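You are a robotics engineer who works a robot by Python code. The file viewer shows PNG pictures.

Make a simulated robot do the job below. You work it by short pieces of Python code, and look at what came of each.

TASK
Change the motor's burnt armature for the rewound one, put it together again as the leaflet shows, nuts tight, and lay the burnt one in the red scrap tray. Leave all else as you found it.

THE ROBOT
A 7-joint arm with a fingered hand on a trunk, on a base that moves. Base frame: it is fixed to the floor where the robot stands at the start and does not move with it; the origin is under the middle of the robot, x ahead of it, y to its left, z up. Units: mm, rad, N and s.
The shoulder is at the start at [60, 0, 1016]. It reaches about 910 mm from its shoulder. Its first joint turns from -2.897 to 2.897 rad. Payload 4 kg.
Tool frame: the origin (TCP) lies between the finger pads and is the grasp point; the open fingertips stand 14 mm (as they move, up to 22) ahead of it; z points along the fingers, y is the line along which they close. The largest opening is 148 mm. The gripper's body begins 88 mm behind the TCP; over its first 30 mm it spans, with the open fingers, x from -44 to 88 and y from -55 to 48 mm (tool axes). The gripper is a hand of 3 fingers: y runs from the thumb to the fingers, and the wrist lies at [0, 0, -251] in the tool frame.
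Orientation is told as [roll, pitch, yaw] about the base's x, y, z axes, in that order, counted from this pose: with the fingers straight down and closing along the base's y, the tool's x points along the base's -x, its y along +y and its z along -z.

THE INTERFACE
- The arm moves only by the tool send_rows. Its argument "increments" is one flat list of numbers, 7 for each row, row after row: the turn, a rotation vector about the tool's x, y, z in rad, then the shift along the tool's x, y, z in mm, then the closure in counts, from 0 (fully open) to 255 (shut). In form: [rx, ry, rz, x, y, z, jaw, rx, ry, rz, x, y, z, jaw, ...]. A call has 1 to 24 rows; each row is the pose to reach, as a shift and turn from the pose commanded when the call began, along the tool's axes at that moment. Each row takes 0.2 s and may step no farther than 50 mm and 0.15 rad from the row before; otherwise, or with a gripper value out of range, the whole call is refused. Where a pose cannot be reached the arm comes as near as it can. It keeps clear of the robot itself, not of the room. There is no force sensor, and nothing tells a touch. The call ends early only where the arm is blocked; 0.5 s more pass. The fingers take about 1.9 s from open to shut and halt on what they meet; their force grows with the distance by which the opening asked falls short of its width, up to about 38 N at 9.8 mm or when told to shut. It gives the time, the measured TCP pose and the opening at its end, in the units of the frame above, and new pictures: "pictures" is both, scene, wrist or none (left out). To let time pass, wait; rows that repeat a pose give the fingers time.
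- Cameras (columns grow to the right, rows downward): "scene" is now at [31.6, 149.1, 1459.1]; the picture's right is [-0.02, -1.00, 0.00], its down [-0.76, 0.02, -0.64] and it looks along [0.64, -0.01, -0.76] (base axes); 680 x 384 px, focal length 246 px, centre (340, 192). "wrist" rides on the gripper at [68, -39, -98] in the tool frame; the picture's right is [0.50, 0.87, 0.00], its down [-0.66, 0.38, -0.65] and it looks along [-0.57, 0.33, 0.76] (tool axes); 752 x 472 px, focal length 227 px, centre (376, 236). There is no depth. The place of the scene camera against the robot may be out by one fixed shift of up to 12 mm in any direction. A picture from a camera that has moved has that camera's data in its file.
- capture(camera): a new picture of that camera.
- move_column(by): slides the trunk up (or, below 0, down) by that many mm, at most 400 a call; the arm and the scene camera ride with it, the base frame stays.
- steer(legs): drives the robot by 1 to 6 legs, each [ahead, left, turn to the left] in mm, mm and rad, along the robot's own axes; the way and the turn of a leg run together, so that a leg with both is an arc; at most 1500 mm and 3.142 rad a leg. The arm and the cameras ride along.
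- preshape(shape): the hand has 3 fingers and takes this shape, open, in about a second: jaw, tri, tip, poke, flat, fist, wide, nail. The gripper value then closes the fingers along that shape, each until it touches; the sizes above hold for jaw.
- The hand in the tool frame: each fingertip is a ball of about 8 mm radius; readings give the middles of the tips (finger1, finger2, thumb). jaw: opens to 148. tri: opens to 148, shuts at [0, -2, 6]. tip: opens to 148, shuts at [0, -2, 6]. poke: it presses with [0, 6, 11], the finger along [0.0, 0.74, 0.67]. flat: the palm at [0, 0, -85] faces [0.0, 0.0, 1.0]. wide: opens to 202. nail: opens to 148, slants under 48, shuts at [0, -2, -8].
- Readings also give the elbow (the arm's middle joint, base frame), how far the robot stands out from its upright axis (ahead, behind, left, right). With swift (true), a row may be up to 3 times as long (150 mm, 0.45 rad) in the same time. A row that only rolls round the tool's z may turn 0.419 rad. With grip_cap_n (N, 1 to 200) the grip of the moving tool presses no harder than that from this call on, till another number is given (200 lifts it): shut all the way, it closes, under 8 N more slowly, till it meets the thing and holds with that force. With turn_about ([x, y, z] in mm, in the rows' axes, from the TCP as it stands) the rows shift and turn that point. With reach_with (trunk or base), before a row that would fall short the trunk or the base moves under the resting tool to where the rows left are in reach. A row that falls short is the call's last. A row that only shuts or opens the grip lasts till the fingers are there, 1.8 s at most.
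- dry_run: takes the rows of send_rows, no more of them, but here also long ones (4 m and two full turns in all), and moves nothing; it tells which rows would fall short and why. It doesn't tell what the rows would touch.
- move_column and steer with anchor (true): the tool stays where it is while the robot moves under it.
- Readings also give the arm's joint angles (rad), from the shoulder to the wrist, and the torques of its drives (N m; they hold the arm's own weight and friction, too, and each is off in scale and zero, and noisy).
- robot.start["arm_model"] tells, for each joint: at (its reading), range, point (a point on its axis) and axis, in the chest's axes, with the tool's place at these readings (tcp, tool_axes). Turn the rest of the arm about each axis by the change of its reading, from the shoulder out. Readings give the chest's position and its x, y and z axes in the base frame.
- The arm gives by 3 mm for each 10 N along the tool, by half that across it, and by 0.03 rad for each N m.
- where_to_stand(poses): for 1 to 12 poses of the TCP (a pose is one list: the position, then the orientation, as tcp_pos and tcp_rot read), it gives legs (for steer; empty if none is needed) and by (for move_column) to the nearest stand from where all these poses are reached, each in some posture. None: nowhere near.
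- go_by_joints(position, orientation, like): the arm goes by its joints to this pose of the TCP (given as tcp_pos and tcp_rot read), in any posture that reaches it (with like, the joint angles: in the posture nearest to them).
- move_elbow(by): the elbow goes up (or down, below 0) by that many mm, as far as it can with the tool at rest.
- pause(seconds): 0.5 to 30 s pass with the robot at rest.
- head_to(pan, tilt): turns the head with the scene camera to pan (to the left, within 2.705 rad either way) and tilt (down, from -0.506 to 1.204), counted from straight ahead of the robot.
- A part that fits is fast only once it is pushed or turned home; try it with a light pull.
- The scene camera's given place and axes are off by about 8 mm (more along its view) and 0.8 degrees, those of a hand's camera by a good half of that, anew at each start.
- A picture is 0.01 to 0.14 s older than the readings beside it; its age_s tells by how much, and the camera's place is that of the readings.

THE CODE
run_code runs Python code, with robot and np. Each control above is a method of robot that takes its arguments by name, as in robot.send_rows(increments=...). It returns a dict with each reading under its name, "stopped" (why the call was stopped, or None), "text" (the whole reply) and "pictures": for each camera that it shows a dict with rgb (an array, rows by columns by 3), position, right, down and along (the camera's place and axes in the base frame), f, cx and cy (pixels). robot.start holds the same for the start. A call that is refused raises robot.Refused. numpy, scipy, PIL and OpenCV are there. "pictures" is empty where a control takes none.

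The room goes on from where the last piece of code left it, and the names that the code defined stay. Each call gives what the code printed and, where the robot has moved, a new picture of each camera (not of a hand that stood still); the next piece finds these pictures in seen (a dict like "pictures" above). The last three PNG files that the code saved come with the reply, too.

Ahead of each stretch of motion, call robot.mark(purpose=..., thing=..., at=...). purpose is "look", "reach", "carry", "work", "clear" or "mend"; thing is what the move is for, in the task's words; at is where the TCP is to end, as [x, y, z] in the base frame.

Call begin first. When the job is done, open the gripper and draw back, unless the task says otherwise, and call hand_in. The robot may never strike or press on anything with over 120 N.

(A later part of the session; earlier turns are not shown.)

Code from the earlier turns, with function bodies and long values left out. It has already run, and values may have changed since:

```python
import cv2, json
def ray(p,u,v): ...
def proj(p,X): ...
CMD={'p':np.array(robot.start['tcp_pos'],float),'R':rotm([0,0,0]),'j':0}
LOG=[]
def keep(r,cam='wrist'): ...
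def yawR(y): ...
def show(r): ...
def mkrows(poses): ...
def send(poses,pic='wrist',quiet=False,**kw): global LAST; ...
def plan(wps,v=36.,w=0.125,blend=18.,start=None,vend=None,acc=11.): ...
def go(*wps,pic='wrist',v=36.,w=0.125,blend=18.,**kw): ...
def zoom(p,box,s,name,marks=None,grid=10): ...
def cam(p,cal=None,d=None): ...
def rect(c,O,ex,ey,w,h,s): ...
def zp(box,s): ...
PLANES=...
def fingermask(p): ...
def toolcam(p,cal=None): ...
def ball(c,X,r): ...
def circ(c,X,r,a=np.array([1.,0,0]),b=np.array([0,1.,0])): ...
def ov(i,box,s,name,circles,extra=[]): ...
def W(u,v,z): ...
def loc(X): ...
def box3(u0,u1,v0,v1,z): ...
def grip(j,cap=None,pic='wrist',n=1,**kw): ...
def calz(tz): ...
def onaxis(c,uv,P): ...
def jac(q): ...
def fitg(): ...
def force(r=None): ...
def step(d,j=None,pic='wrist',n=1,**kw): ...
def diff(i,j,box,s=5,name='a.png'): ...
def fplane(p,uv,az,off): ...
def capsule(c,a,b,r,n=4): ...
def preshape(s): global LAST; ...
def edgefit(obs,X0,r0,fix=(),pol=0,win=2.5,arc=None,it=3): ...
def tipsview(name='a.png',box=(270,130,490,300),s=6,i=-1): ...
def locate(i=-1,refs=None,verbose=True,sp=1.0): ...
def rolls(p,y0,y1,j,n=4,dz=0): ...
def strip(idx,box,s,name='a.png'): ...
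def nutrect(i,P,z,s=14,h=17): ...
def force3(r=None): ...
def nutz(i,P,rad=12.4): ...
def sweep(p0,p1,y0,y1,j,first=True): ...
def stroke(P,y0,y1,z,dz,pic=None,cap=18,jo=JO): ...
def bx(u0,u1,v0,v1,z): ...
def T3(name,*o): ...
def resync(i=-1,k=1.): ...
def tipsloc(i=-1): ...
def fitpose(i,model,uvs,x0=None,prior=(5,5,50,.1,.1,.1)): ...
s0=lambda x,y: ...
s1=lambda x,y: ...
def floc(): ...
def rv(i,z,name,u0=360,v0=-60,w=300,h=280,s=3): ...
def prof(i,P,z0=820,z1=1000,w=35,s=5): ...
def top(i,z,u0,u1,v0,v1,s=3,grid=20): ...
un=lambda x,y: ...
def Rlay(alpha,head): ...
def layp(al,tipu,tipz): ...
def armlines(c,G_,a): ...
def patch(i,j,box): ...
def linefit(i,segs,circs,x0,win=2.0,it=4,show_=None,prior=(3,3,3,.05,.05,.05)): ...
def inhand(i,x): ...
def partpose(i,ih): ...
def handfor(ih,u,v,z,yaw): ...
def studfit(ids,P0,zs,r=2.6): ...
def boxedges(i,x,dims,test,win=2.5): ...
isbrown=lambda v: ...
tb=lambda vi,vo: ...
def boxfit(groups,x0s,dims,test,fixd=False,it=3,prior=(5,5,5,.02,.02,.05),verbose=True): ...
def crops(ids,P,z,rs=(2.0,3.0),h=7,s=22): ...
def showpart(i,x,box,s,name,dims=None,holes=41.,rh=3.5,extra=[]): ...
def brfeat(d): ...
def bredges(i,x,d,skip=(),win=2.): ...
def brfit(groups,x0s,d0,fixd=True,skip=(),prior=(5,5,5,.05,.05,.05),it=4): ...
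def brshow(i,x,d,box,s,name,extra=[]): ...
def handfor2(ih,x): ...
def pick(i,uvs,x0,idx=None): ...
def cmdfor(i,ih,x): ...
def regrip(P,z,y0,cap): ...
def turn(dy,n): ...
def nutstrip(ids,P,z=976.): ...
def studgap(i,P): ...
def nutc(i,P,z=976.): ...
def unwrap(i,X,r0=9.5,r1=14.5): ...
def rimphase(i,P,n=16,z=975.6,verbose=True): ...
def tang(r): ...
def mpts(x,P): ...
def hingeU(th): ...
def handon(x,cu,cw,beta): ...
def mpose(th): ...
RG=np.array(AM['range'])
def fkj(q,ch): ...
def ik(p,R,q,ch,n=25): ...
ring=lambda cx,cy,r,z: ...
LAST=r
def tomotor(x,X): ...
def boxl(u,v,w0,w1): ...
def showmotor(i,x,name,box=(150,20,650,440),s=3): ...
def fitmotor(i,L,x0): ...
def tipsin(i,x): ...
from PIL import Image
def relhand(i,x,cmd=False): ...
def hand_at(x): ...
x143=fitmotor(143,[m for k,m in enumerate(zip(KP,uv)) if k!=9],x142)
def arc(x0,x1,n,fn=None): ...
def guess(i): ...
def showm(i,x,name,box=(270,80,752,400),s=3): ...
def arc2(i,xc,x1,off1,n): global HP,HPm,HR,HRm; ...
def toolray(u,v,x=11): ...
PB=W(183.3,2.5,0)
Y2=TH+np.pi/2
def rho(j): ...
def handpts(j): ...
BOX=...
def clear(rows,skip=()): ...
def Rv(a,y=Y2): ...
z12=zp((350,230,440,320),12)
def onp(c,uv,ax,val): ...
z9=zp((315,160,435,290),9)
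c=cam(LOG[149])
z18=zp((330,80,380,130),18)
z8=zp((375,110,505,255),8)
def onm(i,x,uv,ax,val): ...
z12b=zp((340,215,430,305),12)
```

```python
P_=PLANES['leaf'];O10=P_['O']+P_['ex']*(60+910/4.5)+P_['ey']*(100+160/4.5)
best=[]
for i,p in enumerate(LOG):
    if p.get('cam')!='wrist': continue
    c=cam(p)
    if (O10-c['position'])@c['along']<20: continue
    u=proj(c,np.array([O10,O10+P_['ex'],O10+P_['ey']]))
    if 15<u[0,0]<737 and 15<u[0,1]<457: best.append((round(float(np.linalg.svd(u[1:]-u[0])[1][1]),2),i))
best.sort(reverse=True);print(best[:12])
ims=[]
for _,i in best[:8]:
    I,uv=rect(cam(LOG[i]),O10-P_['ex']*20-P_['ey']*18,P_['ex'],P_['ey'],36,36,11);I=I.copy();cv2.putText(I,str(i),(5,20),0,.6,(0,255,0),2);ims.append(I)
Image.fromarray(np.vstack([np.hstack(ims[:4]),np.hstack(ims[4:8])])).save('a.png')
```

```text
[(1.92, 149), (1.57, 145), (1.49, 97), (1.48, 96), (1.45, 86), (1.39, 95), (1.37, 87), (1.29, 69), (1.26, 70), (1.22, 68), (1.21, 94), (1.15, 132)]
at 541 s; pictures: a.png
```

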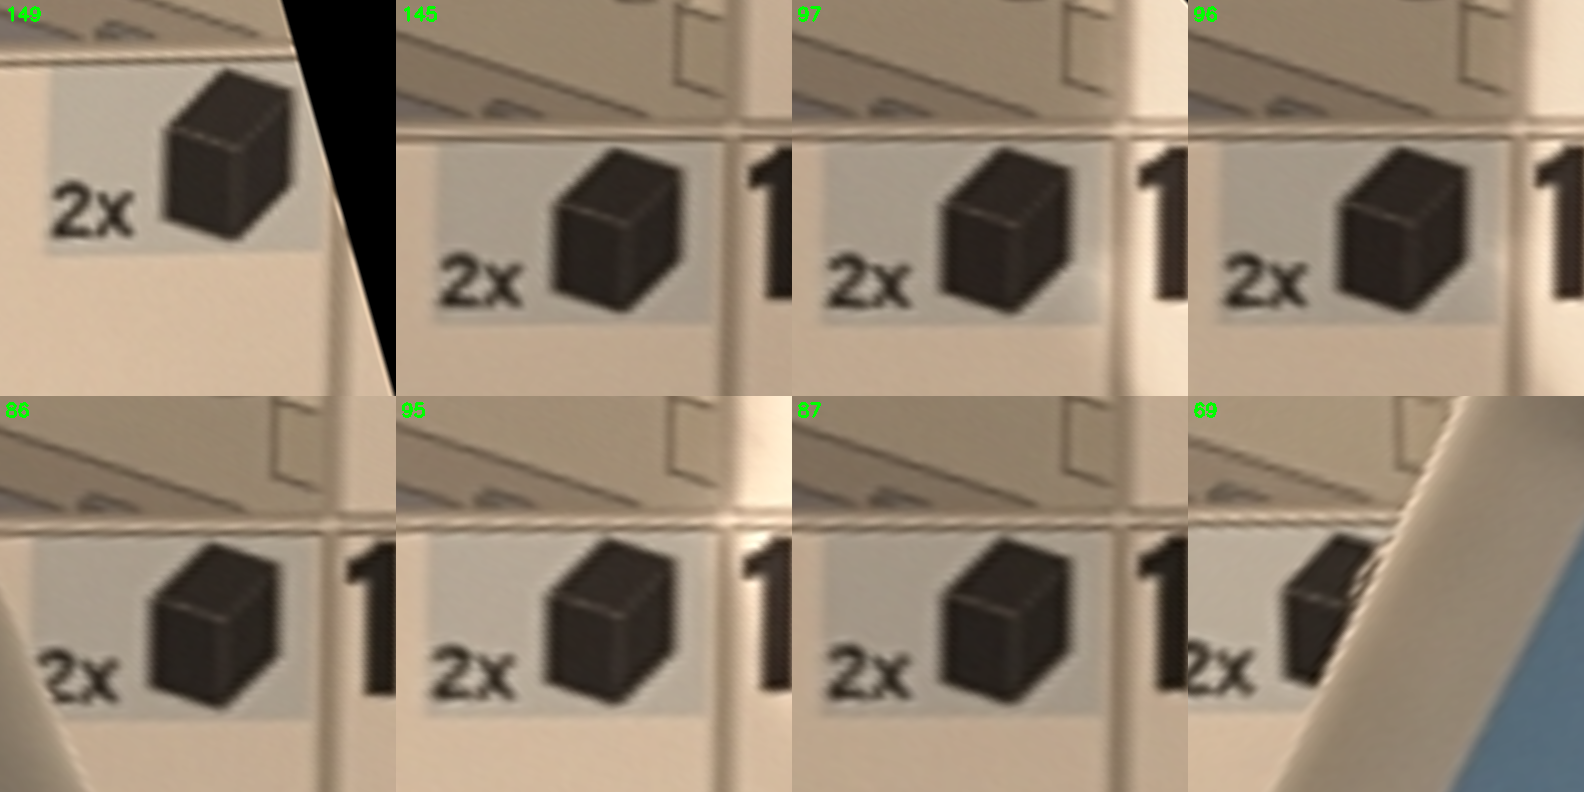

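```python
Image.fromarray(np.vstack([np.hstack([LOG[i]['rgb'] for i in(111,48)]),np.hstack([LOG[i]['rgb'] for i in(89,136)])])).save('c.png')
print(LOG[111]['tips'],LOG[48]['tips'])
print(RG.round(2).tolist())
def testbase(dy,dx=0,dz=0):
    ch_=np.array(LAST['chest position'])+[dx,dy,dz];q0=np.array(LAST['joint angles']);out=[]
    for nm,p,R in [('a',W(132,1.5,842),Rv(0)),('c',W(75,-170,845),Rv(.96)),('d',W(38,1,945),Rv(-.61)),('d45',W(38,1,945),Rv(-.75))]:
        q,e,pt=ik(p,R,q0,ch_,60);print(dy,nm,q.round(2),round(e,1),'wrist',loc(pt[5]).round(0))
for dy in(0,100,200): testbase(dy)
```

```text
[[ 26.7  15.7   5.9]
 [-27.3  14.8   6.1]
 [  0.2 -31.1   5. ]] [[ 20.4  11.7   5.6]
 [-20.8  12.3   5.6]
 [  0.3 -24.5   6.3]]
[[-2.86, 2.86], [-1.47, 2.06], [-2.57, 2.57], [0.03, 2.57], [-2.86, 2.86], [-2.01, 2.01], [-3.0, 3.0]]
0 a [-0.48  1.23  0.66  0.84 -0.65  1.23 -2.48] 0.0 wrist [ 132.    1. 1093.]
0 c [-1.5   1.26 -1.06  2.28 -0.25 -0.85 -1.86] 0.0 wrist [-130. -170.  989.]
0 d [-0.62  1.34  0.51  0.3  -0.22  1.95 -2.62] 42.7 wrist [ 165.   -5. 1153.]
0 d45 [-0.61  1.37  0.53  0.3  -0.18  1.93 -2.6 ] 82.3 wrist [ 170.  -13. 1135.]
100 a [-0.18  1.06  0.74  1.29 -0.74  1.06 -2.44] 0.0 wrist [ 132.    2. 1093.]
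100 c [-1.23  1.22 -1.02  2.41 -0.29 -1.15 -2.06] 0.0 wrist [-130. -170.  989.]
100 d [-0.25  1.12  0.78  0.94 -0.4   1.83 -2.58] 0.0 wrist [ 182.    1. 1150.]
100 d45 [-0.35  1.24  0.67  0.68 -0.31  2.01 -2.65] 10.0 wrist [ 209.    1. 1128.]
200 a [ 0.09  0.98  0.81  1.55 -0.81  0.98 -2.48] 0.0 wrist [ 132.    2. 1093.]
200 c [-0.83  1.15 -0.96  2.44 -0.46 -1.37 -2.31] 0.0 wrist [-130. -170.  989.]
200 d [ 0.06  1.03  0.9   1.27 -0.49  1.74 -2.62] 0.0 wrist [ 182.    1. 1150.]
200 d45 [-0.02  1.11  0.84  1.11 -0.44  1.9  -2.65] 0.0 wrist [ 209.    1. 1128.]
at 541 s; pictures: c.png
```

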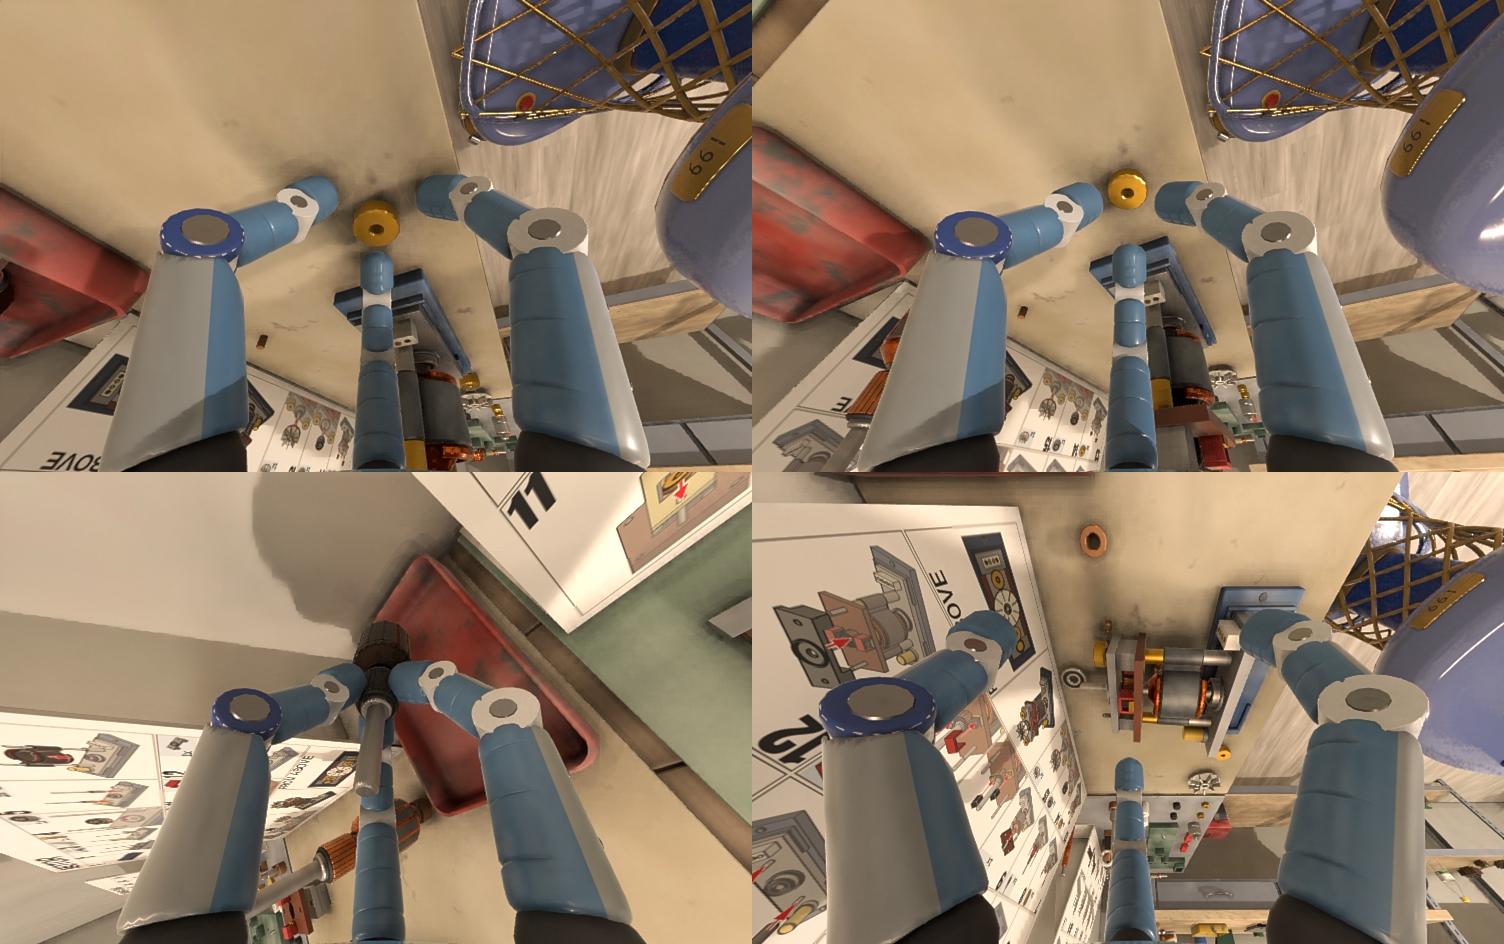

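```python
print('r31',toolray(204,229),toolray(298,202,9));print('r24.5',toolray(221,230),toolray(311,207,9));print(LOG[89]['tips'],toolray(250,235),toolray(333,213,9))
robot.mark(purpose='mend',thing='brush cap',at=[float(t) for t in CMD['p']])
r=robot.steer(legs=[[-17,200,0]],anchor=True);LAST=r;print(r['text'])
r2=robot.capture(camera='wrist');keep(r2);locate()
```

```text
r31 [ 11.  -57.9 -47. ] [  9.  -40.3 -18. ]
r24.5 [ 11.  -54.6 -45.4] [  9.  -35.2 -17.6]
[[ 14.4   8.4   5.1]
 [-12.7   6.5   5.4]
 [ -0.2 -15.    4.8]] [ 11.  -48.  -43.6] [  9.  -26.3 -15.4]
clock: 546.0
tcp_pos: [486.9, 193.4, 1048.2]
tcp_rot: [-0.15, 0.001, 1.892]
grip_width: 108.3
shape: tri
fingertips: [[53.6, 31.7, 6.4], [-52.9, 31.2, 6.7], [0.7, -62.0, 6.5]]
joint angles: [-0.072, 0.283, 0.445, 1.754, -0.176, 0.99, -2.883]
joint torques: [-0.15, -10.86, 1.14, -6.6, -0.12, -0.2, 0.0]
elbow: [188.8, 22.6, 1401.2]
trunk travel left (down, up): [-522.0, 68.0]
robot x, y, heading: [3.9, -4.0, -0.001]
stands out: [558.0, 288.0, 329.0, 262.0]
chest position: [4.2, -2.2, 1086.4]
chest axes: [[1.0, 0.0015, 0.0001], [-0.0015, 1.0, 0.0001], [-0.0001, -0.0001, 1.0]]
head pan, tilt: [-0.021, 0.869]
 pic 150 n 333 err 0.76 TCP loc [  59.39   -1.25 1048.03] minus cmd [-0.61 -2.25  0.03] rpy [-0.1502, -0.0005, 1.892]
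at 546 s; pictures: scene, wrist
```

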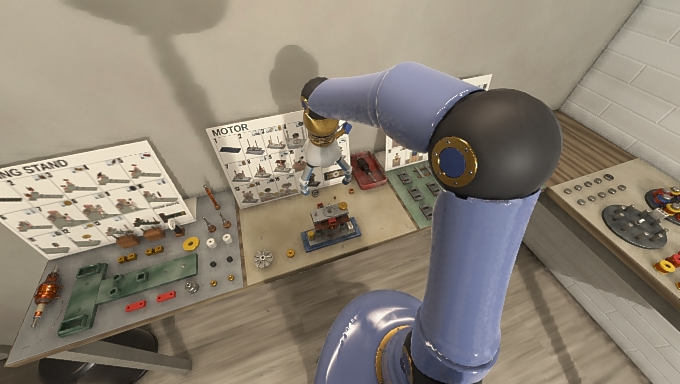

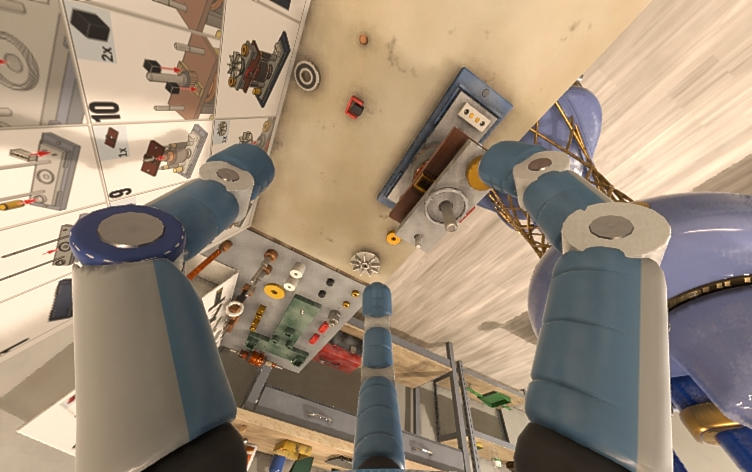

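```python
def rho(j): return np.interp(j,[0,8,24,70,90,120,150,180,206,255],[82,80,75,61.5,55,47,39,30,21.5,8])
def cnt(r_): return float(np.interp(-r_,[-82,-80,-75,-61.5,-55,-47,-39,-30,-21.5,-8],[0,8,24,70,90,120,150,180,206,255]))
def fingerchain(r_):
    xs=[8,15,24.5,31,50,80]
    return [(r_,6,8),(np.interp(r_,xs,[20,26.3,35.2,40.3,54.7,77.9]),np.interp(r_,xs,[-14,-15.4,-17.6,-18,-18.6,-19.2]),9.3),(np.interp(r_,xs,[43,48,54.6,57.9,66.4,67.6]),np.interp(r_,xs,[-42,-43.6,-45.4,-47,-51.7,-52.5]),13),(38,-95,14)]
def handpts(j):
    ch_=fingerchain(rho(j));S=[]
    for a in np.radians([-90,30,150]):
        e=np.array([np.cos(a),np.sin(a),0])
        for k in range(3):
            for t in np.linspace(0,1,9 if k==0 else 5):
                x=np.array(ch_[k])*(1-t)+np.array(ch_[k+1])*t;S.append(np.r_[e*x[0]+[0,0,x[1]],x[2]])
    for z in np.arange(-100,-260,-15.):
        for a in np.radians(np.arange(0,360,30)): S.append([38*np.cos(a),38*np.sin(a),z,12])
    S.append([68,-39,-108,24]);return np.array(S)
BOX['bearing']=(168.6,198,-12,17,826,836);BOX['mat']=(-75,260,-300,270,800,826.3);BOX['fan']=(-45,15,195,255,826,846);BOX['nutL']=(-38,-12,126,152,826,841)
CMD['p']=np.array(LAST['tcp_pos'],float)-[0,0,.3]
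rows=plan([(W(122,1.5,1015),Rv(0),150),(W(131.5,1.5,864),Rv(0),193,26)],blend=25);print(len(rows),clear(rows))
d=robot.dry_run(increments=mkrows(rows));print(d['text'])
```

```text
12 {'foot': (72.6, 11), 'body': (60.1, 9), 'plate': (57.6, 11), 'caps': (53.6, 11), 'brk': (61.5, 10), 'shaft': (60.8, 0), 'nutR': (54.5, 0), 'studL': (59.9, 0), 'capac': (86.5, 11), 'peg': (32.4, 11), 'bearing': (16.8, 11), 'mat': (23.7, 11), 'fan': (169.1, 11), 'nutL': (142.0, 11), 'leaf': (15.0, 11)}
every row is in reach
fingertips at the last pose, as now bent (base frame): [[540.0, 157.0, 858.0], [506.0, 259.0, 858.0], [611.0, 238.0, 857.0]]
at 546 s; pictures: scene, wrist
```

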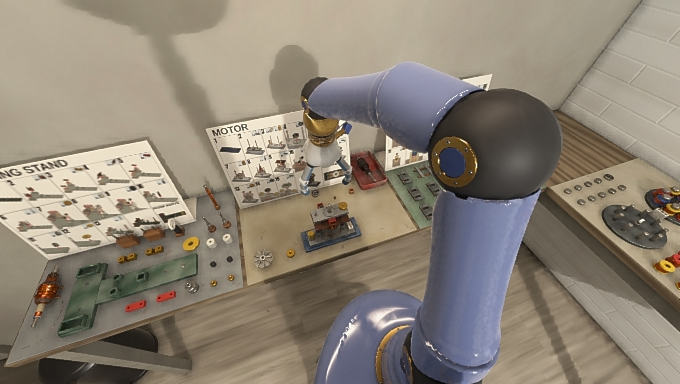

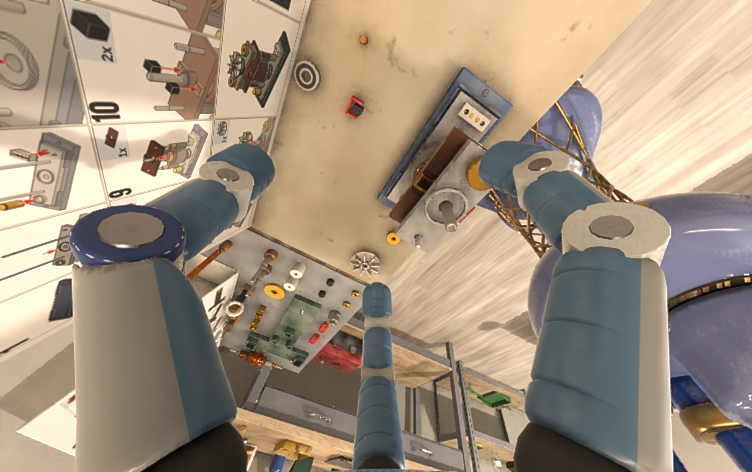

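```python
robot.mark(purpose='mend',thing='brush cap',at=[float(t) for t in rows[-1][0]])
r=send(rows);locate();i=len(LOG)-1
u=proj(cam(LOG[i]),W(119,1.5,835)).round().astype(int);print(u)
zoom(LOG[i],(u[0]-35,u[1]-35,u[0]+35,u[1]+35),15,'a.png',None,grid=10)
```

```text
t 548.8 pos [553.7, 217.8, 863.5] rot [-0.002, -0.002, 1.895] w 34.7 stop None 
 cmd [553.54 218.17 864.  ] [0.0, 0.0, 1.89] 193.0 tips [[20.5, 11.3, 4.4], [-20.1, 11.3, 5.9], [0.5, -25.6, 6.0]] 
 q [-0.18, 0.831, 0.367, 1.473, -0.344, 0.899, -2.81] tau [0.19, -16.97, 1.95, -5.29, -0.04, -0.05, 0.03]
 pic 151
 pic 151 n 16 err 1.42 TCP loc [130.61   1.4  864.15] minus cmd [-0.89 -0.1   0.15] rpy [-0.0014, -0.0015, 1.8943]
[392 207]
at 549 s; pictures: scene, wrist, a.png
```

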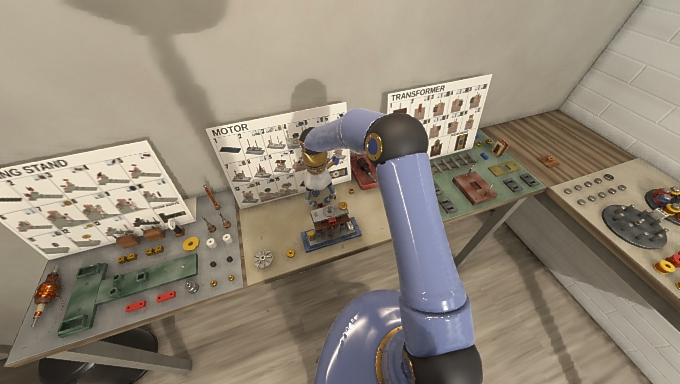

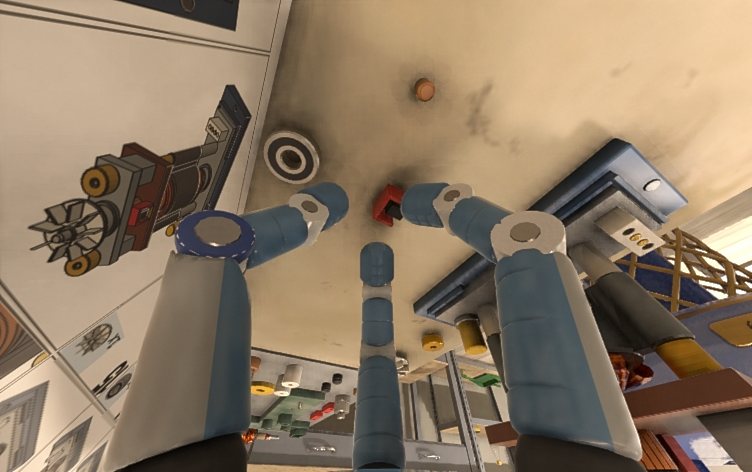

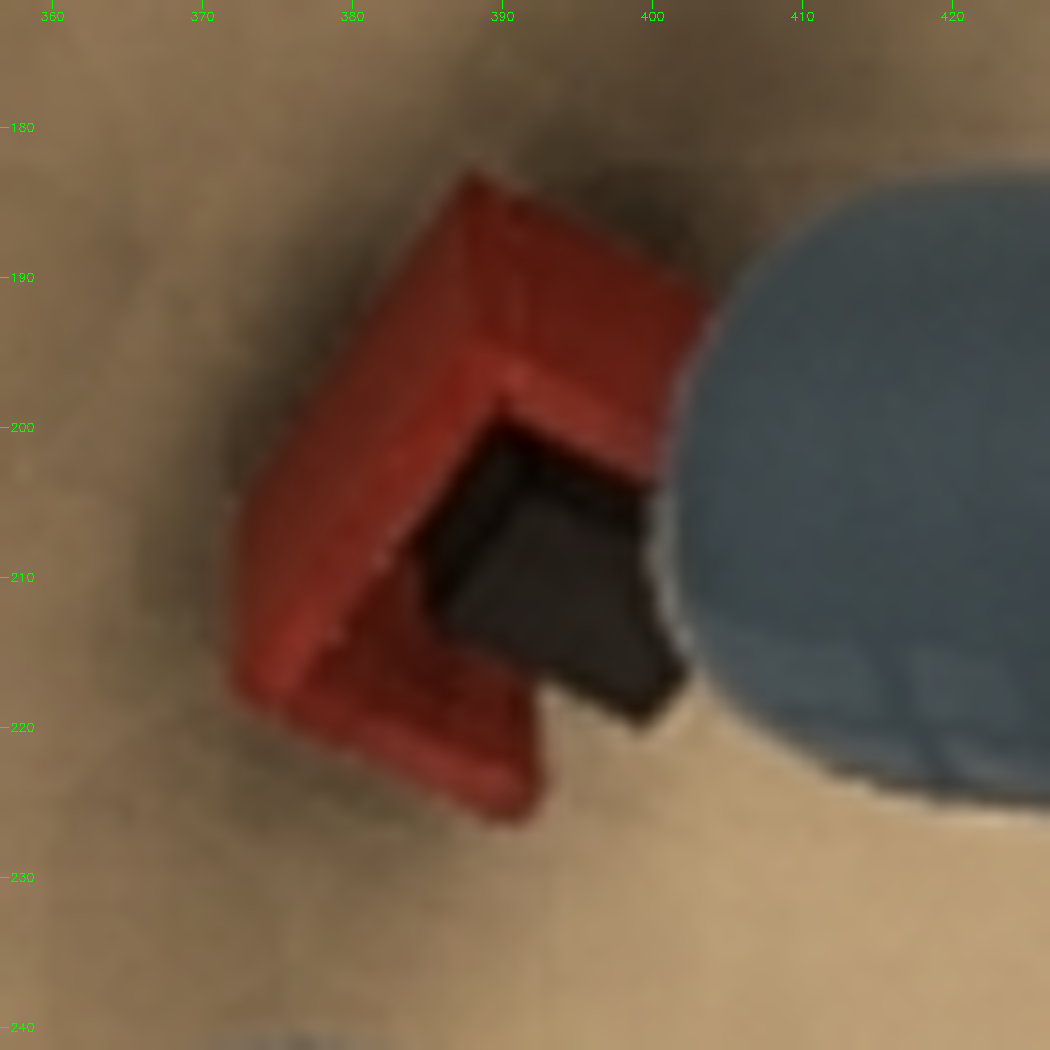

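```python
d151=LOG[151].pop('d');LOG[151].pop('T');LOG[151].pop('Rt');print(d151)
c=cam(LOG[151]);z15=zp((357,172,427,242),15)
print('tcp',loc(LOG[151]['tp']))
for n,p,z in [('botR',(475,168),826.3),('botL',(232,515),826.3),('topR',(475,345),839.9),('topL',(228,700),839.9),('legL',(518,830),839.9),('inR',(500,400),839.9),('inL',(290,695),839.9)]: print(n,onp(c,z15(*p),2,z))
for z in(837,838):
  for p in[(530,490),(435,625),(645,730)]: print('brush',onp(c,z15(*p),2,z))
for n,X,r_ in[('peg',None,0)]: pass
ov(151,(255,120,330,195),12,'a.png',[(PB+[0,0,836],14.7),(PB+[0,0,836],5)])
```

```text
[-0.97  0.    0.65 -0.    0.   -0.  ]
tcp [131.53   1.1  863.5 ]
botR [128.65  -8.31 826.3 ]
botL [128.94  11.77 826.3 ]
topR [128.98  -7.7  839.9 ]
topL [128.85  12.   839.9 ]
legL [114.48  11.81 839.9 ]
inR [126.81  -6.09 839.9 ]
inL [126.72  10.47 839.9 ]
brush [122.35  -1.65 837.  ]
brush [122.16   6.06 837.  ]
brush [111.32   6.23 837.  ]
brush [122.75  -2.17 838.  ]
brush [122.56   5.48 838.  ]
brush [111.81   5.65 838.  ]
at 549 s; pictures: a.png
```

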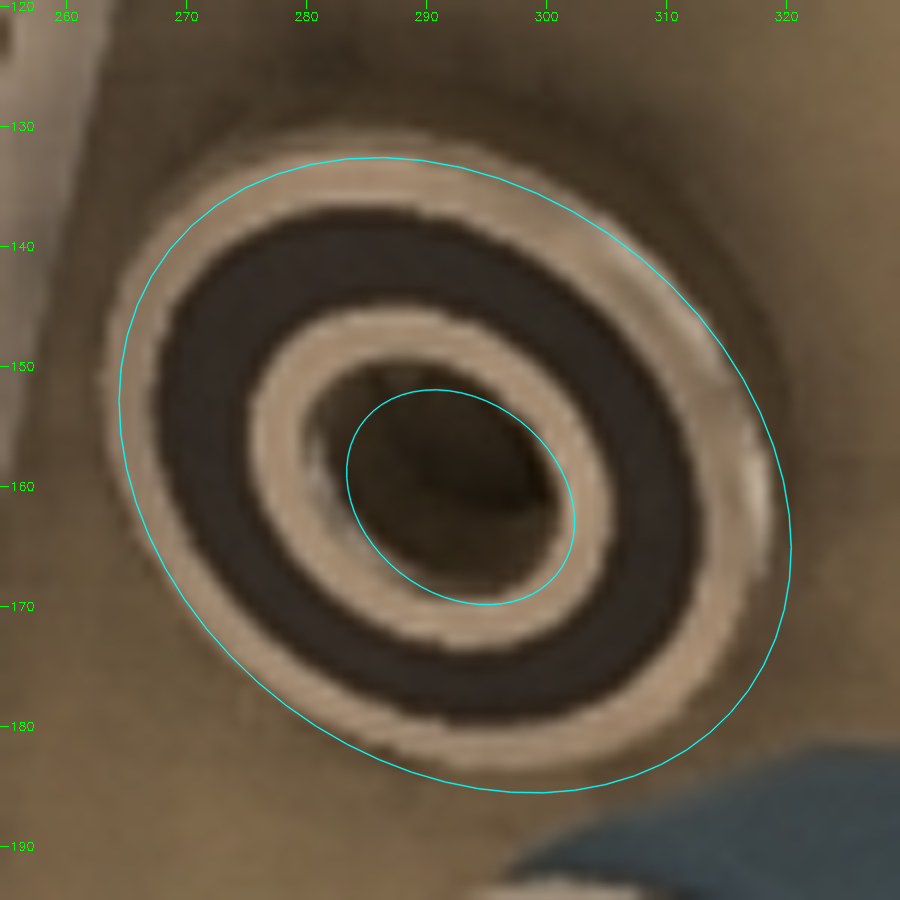

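```python
rows=plan([(W(132.6,2.4,841.8),Rv(0),193,10)])
r=send(rows+[(rows[-1][0],rows[-1][1],213)],grip_cap_n=9);i=len(LOG)-1
u=proj(cam(LOG[i]),W(120,2,835)).round().astype(int);print(u)
c=cam(LOG[i])
def boxw(u0,u1,v0,v1,z0,z1):
    b=[(u0,v0),(u1,v0),(u1,v1),(u0,v1),(u0,v0)]
    return [np.array([W(*p,z) for p in b]) for z in(z0,z1)]+[np.array([W(*p,z0),W(*p,z1)]) for p in b[:4]]
zoom(LOG[i],(u[0]-45,u[1]-40,u[0]+45,u[1]+50),12,'a.png',[proj(c,l) for l in boxw(114.4,128.9,-8.2,12.1,826.3,839.9)],grid=10)
```

```text
t 550.5 pos [554.4, 219.7, 842.5] rot [-0.002, -0.002, 1.895] w 23.9 stop None 
 cmd [554.31 219.37 841.8 ] [0.0, 0.0, 1.89] 213 tips [[18.2, 8.7, 6.2], [-17.6, 9.8, 6.5], [0.7, -18.7, 6.0]] 
 q [-0.188, 0.871, 0.358, 1.471, -0.358, 0.862, -2.8] tau [-0.02, -16.66, 2.25, -5.58, -0.05, 0.08, -0.01]
 pic 152
[397 228]
at 550 s; pictures: scene, wrist, a.png
```

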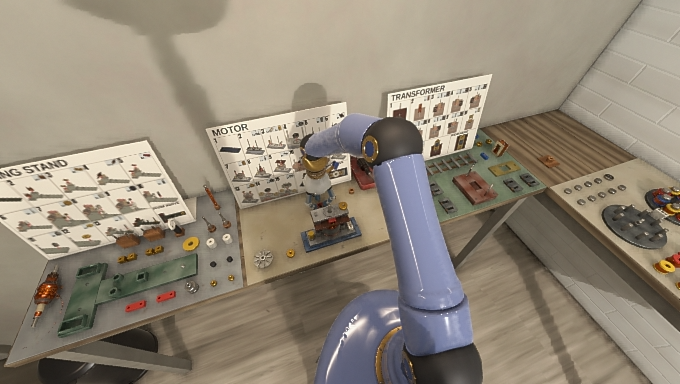

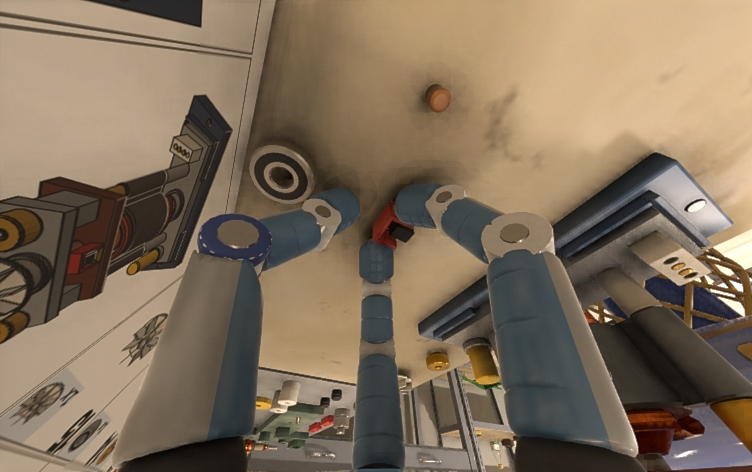

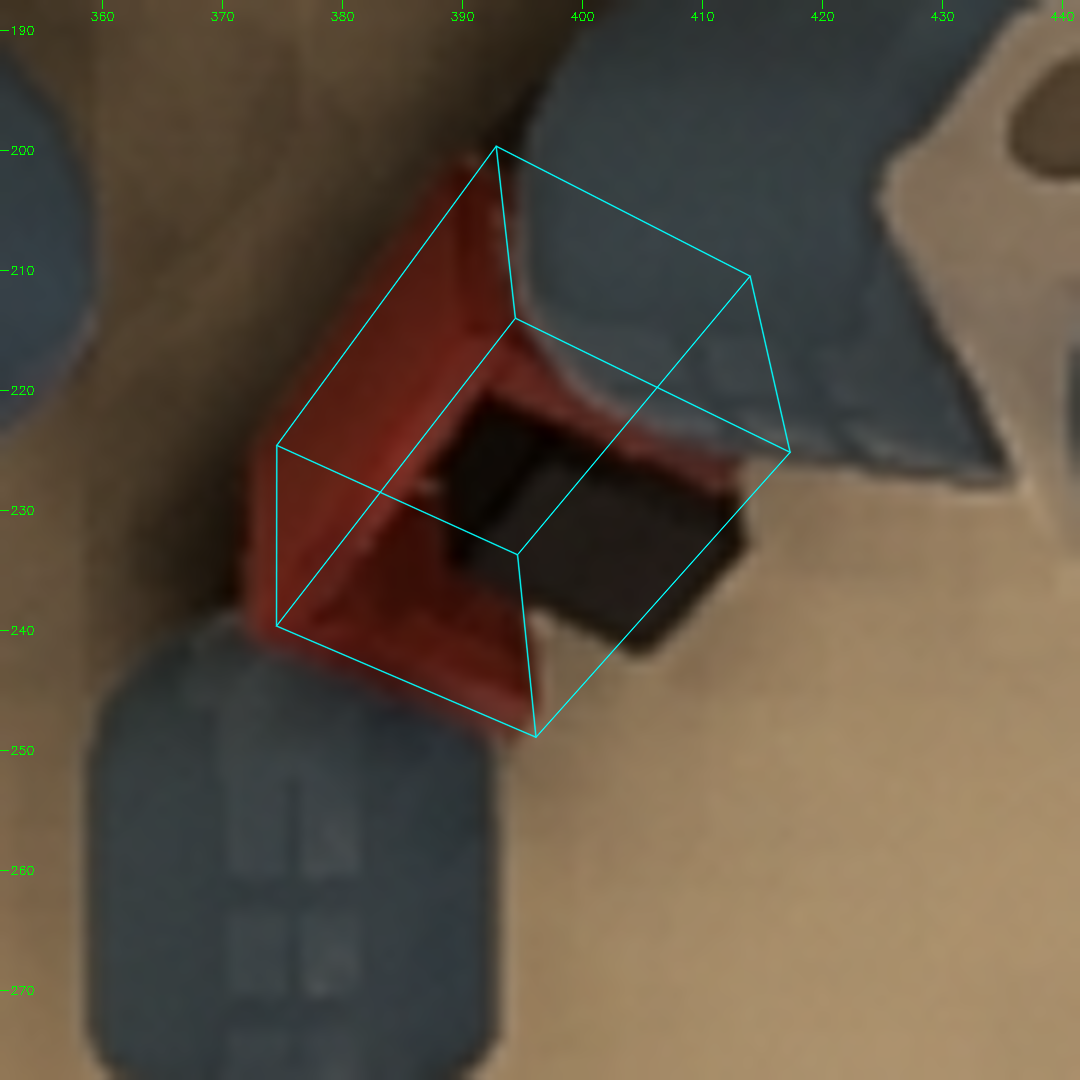

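```python
robot.mark(purpose='mend',thing='brush cap',at=[float(t) for t in W(132.6,2.4,872)])
r=go((W(132.6,2.4,872),Rv(0),213,9));i=len(LOG)-1
zoom(LOG[i],(345,160,435,260),11,'a.png',None,grid=10)
```

```text
t 551.7 pos [553.3, 220.5, 872.8] rot [-0.002, -0.002, 1.895] w 25.0 stop None 
 cmd [554.31 219.37 872.  ] [0.0, 0.0, 1.89] 213.0 tips [[18.0, 9.4, 5.6], [-17.6, 9.8, 6.5], [-0.8, -20.5, 5.8]] 
 q [-0.178, 0.819, 0.379, 1.466, -0.344, 0.92, -2.806] tau [0.13, -16.89, 2.22, -5.41, 0.0, 0.08, 0.04]
 pic 153
at 552 s; pictures: scene, wrist, a.png
```

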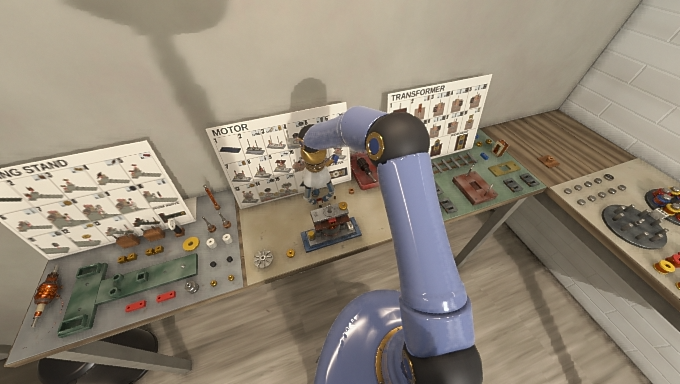

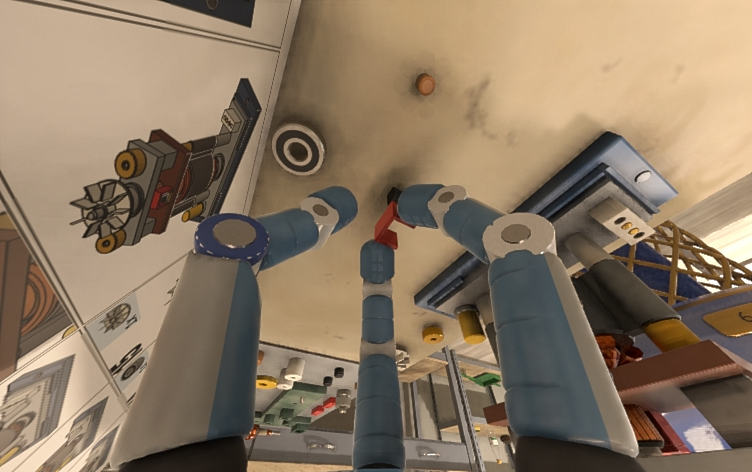

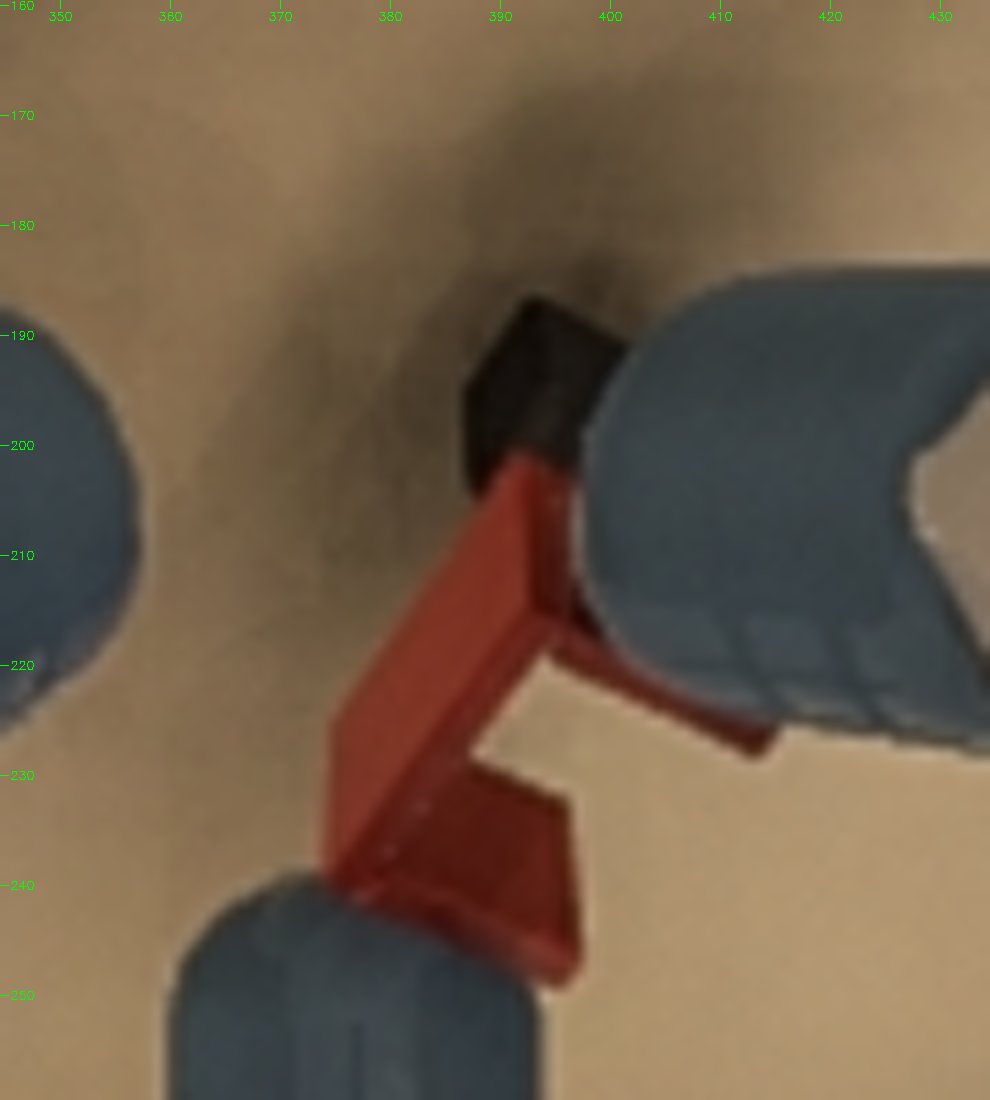

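```python
YB=Y2-np.pi
rows=plan([(W(128,70,884),Y2-1.0,213),(W(115,150,884),Y2-2.1,213),(W(105,205,866),YB,213),(W(105,205,841.6),YB,213,8)],w=.14,blend=14)
print(len(rows),clear(rows))
print(robot.dry_run(increments=mkrows(rows[1::2]))['text'])
robot.mark(purpose='mend',thing='brush cap',at=[float(t) for t in rows[-1][0]])
r=send(rows[:-4]);r=send(rows[-4:]) if False else r
print(np.round([loc(x[0]) for x in rows[-6:]],1))
i=len(LOG)-1;locate();zoom(LOG[i],(345,160,435,260),11,'a.png',None,grid=10)
```

```text
29 {'foot': (66.1, 11), 'body': (36.1, 7), 'plate': (35.5, 7), 'caps': (39.3, 10), 'brk': (24.7, 12), 'shaft': (48.2, 10), 'nutR': (57.5, 9), 'studL': (35.7, 12), 'capac': (70.1, 8), 'peg': (42.1, 0), 'bearing': (26.6, 0), 'mat': (1.3, 28), 'fan': (42.8, 28), 'nutL': (82.8, 28), 'leaf': (19.5, 0)}
every row is in reach
fingertips at the last pose, as now bent (base frame): [[467.0, 423.0, 841.0], [478.0, 389.0, 841.0], [444.0, 397.0, 841.0]]
t 558.1 pos [463.9, 401.4, 864.6] rot [-0.004, -0.001, -1.221] w 25.0 stop None 
 cmd [465.28 401.78 866.08] [0.0, 0.0, -1.225] 213.0 tips [[18.0, 9.4, 5.6], [-17.6, 9.8, 6.5], [-0.8, -20.5, 5.8]] 
 q [-0.97, 0.908, -0.314, 1.297, 0.297, 0.986, 0.258] tau [-0.24, -18.09, -1.87, -5.52, 0.02, -0.02, -0.03]
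 pic 154
[[106.  199.6 867.8]
 [105.3 203.5 866.1]
 [105.1 204.7 861.6]
 [105.  205.  855.2]
 [105.  205.  847.5]
 [105.  205.  841.6]]
 pic 154 n 206 err 0.64 TCP loc [103.74 203.3  864.76] minus cmd [-1.53 -0.22 -1.33] rpy [-0.0032, -0.0016, -1.2202]
at 558 s; pictures: scene, wrist, a.png
```

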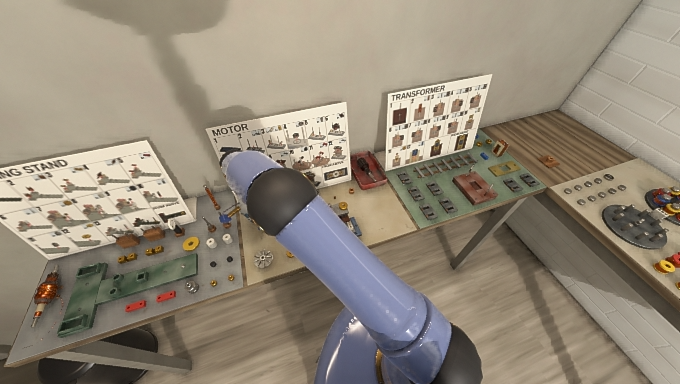

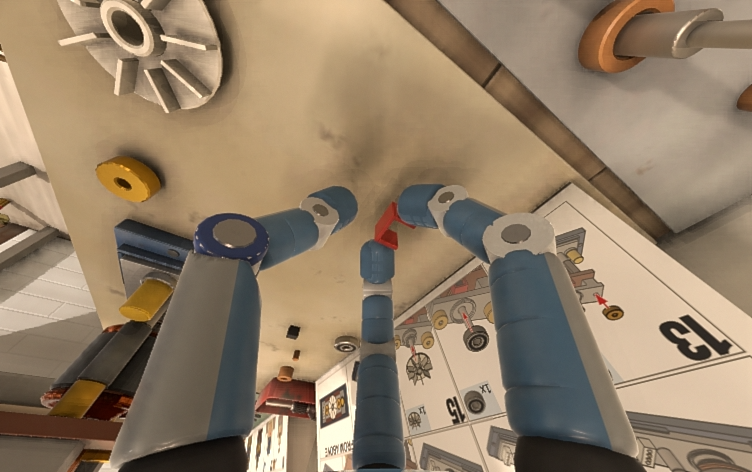

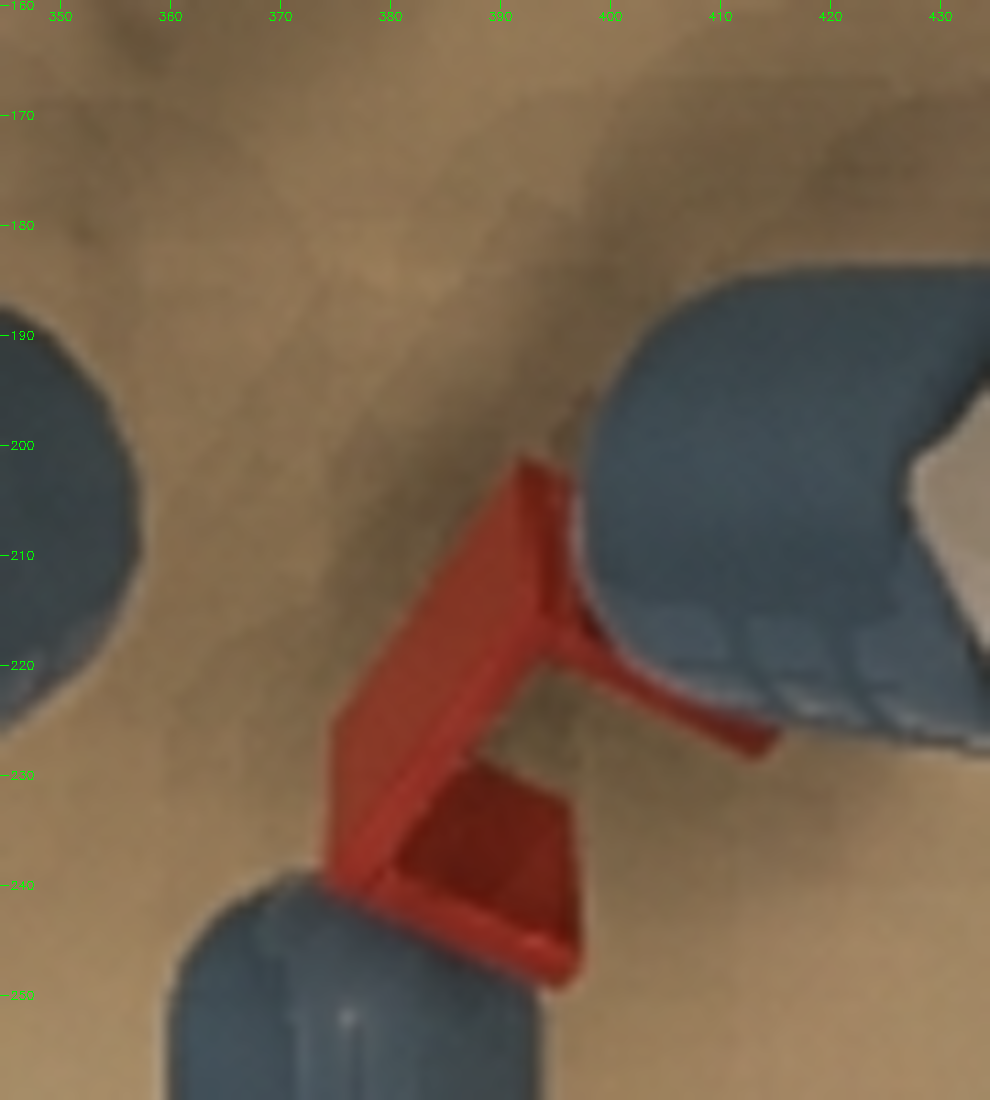

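```python
p=W(105,205,843.6)
robot.mark(purpose='mend',thing='brush cap',at=[float(t) for t in p])
r=send(plan([(p,YB,213,9)])+[(p,yawR(YB),213),(p,yawR(YB),192)]+plan([(W(105,205,872),YB,192,14)],start=(p,yawR(YB),192)))
i=len(LOG)-1;locate();zoom(LOG[i],(345,160,435,260),11,'a.png',None,grid=10)
u=proj(cam(LOG[i]),W(117,2,832)).round().astype(int);zoom(LOG[i],(u[0]-15,u[1]-15,u[0]+15,u[1]+15),25,'b.png',None,grid=10)
```

```text
t 560.7 pos [463.8, 402.3, 871.5] rot [-0.003, -0.001, -1.246] w 36.4 stop None 
 cmd [464.56 403.1  872.  ] [0.0, 0.0, -1.252] 192.0 tips [[23.4, 12.9, 5.8], [-23.4, 13.1, 6.3], [-0.4, -25.7, 5.2]] 
 q [-0.99, 0.906, -0.344, 1.29, 0.321, 1.004, 0.272] tau [-0.01, -17.05, -1.83, -6.22, -0.01, 0.11, 0.06]
 pic 155
 pic 155 n 212 err 0.68 TCP loc [103.8  204.68 870.89] minus cmd [-1.2  -0.32 -1.11] rpy [-0.0015, -0.0007, -1.2471]
at 561 s; pictures: scene, wrist, a.png, b.png
```

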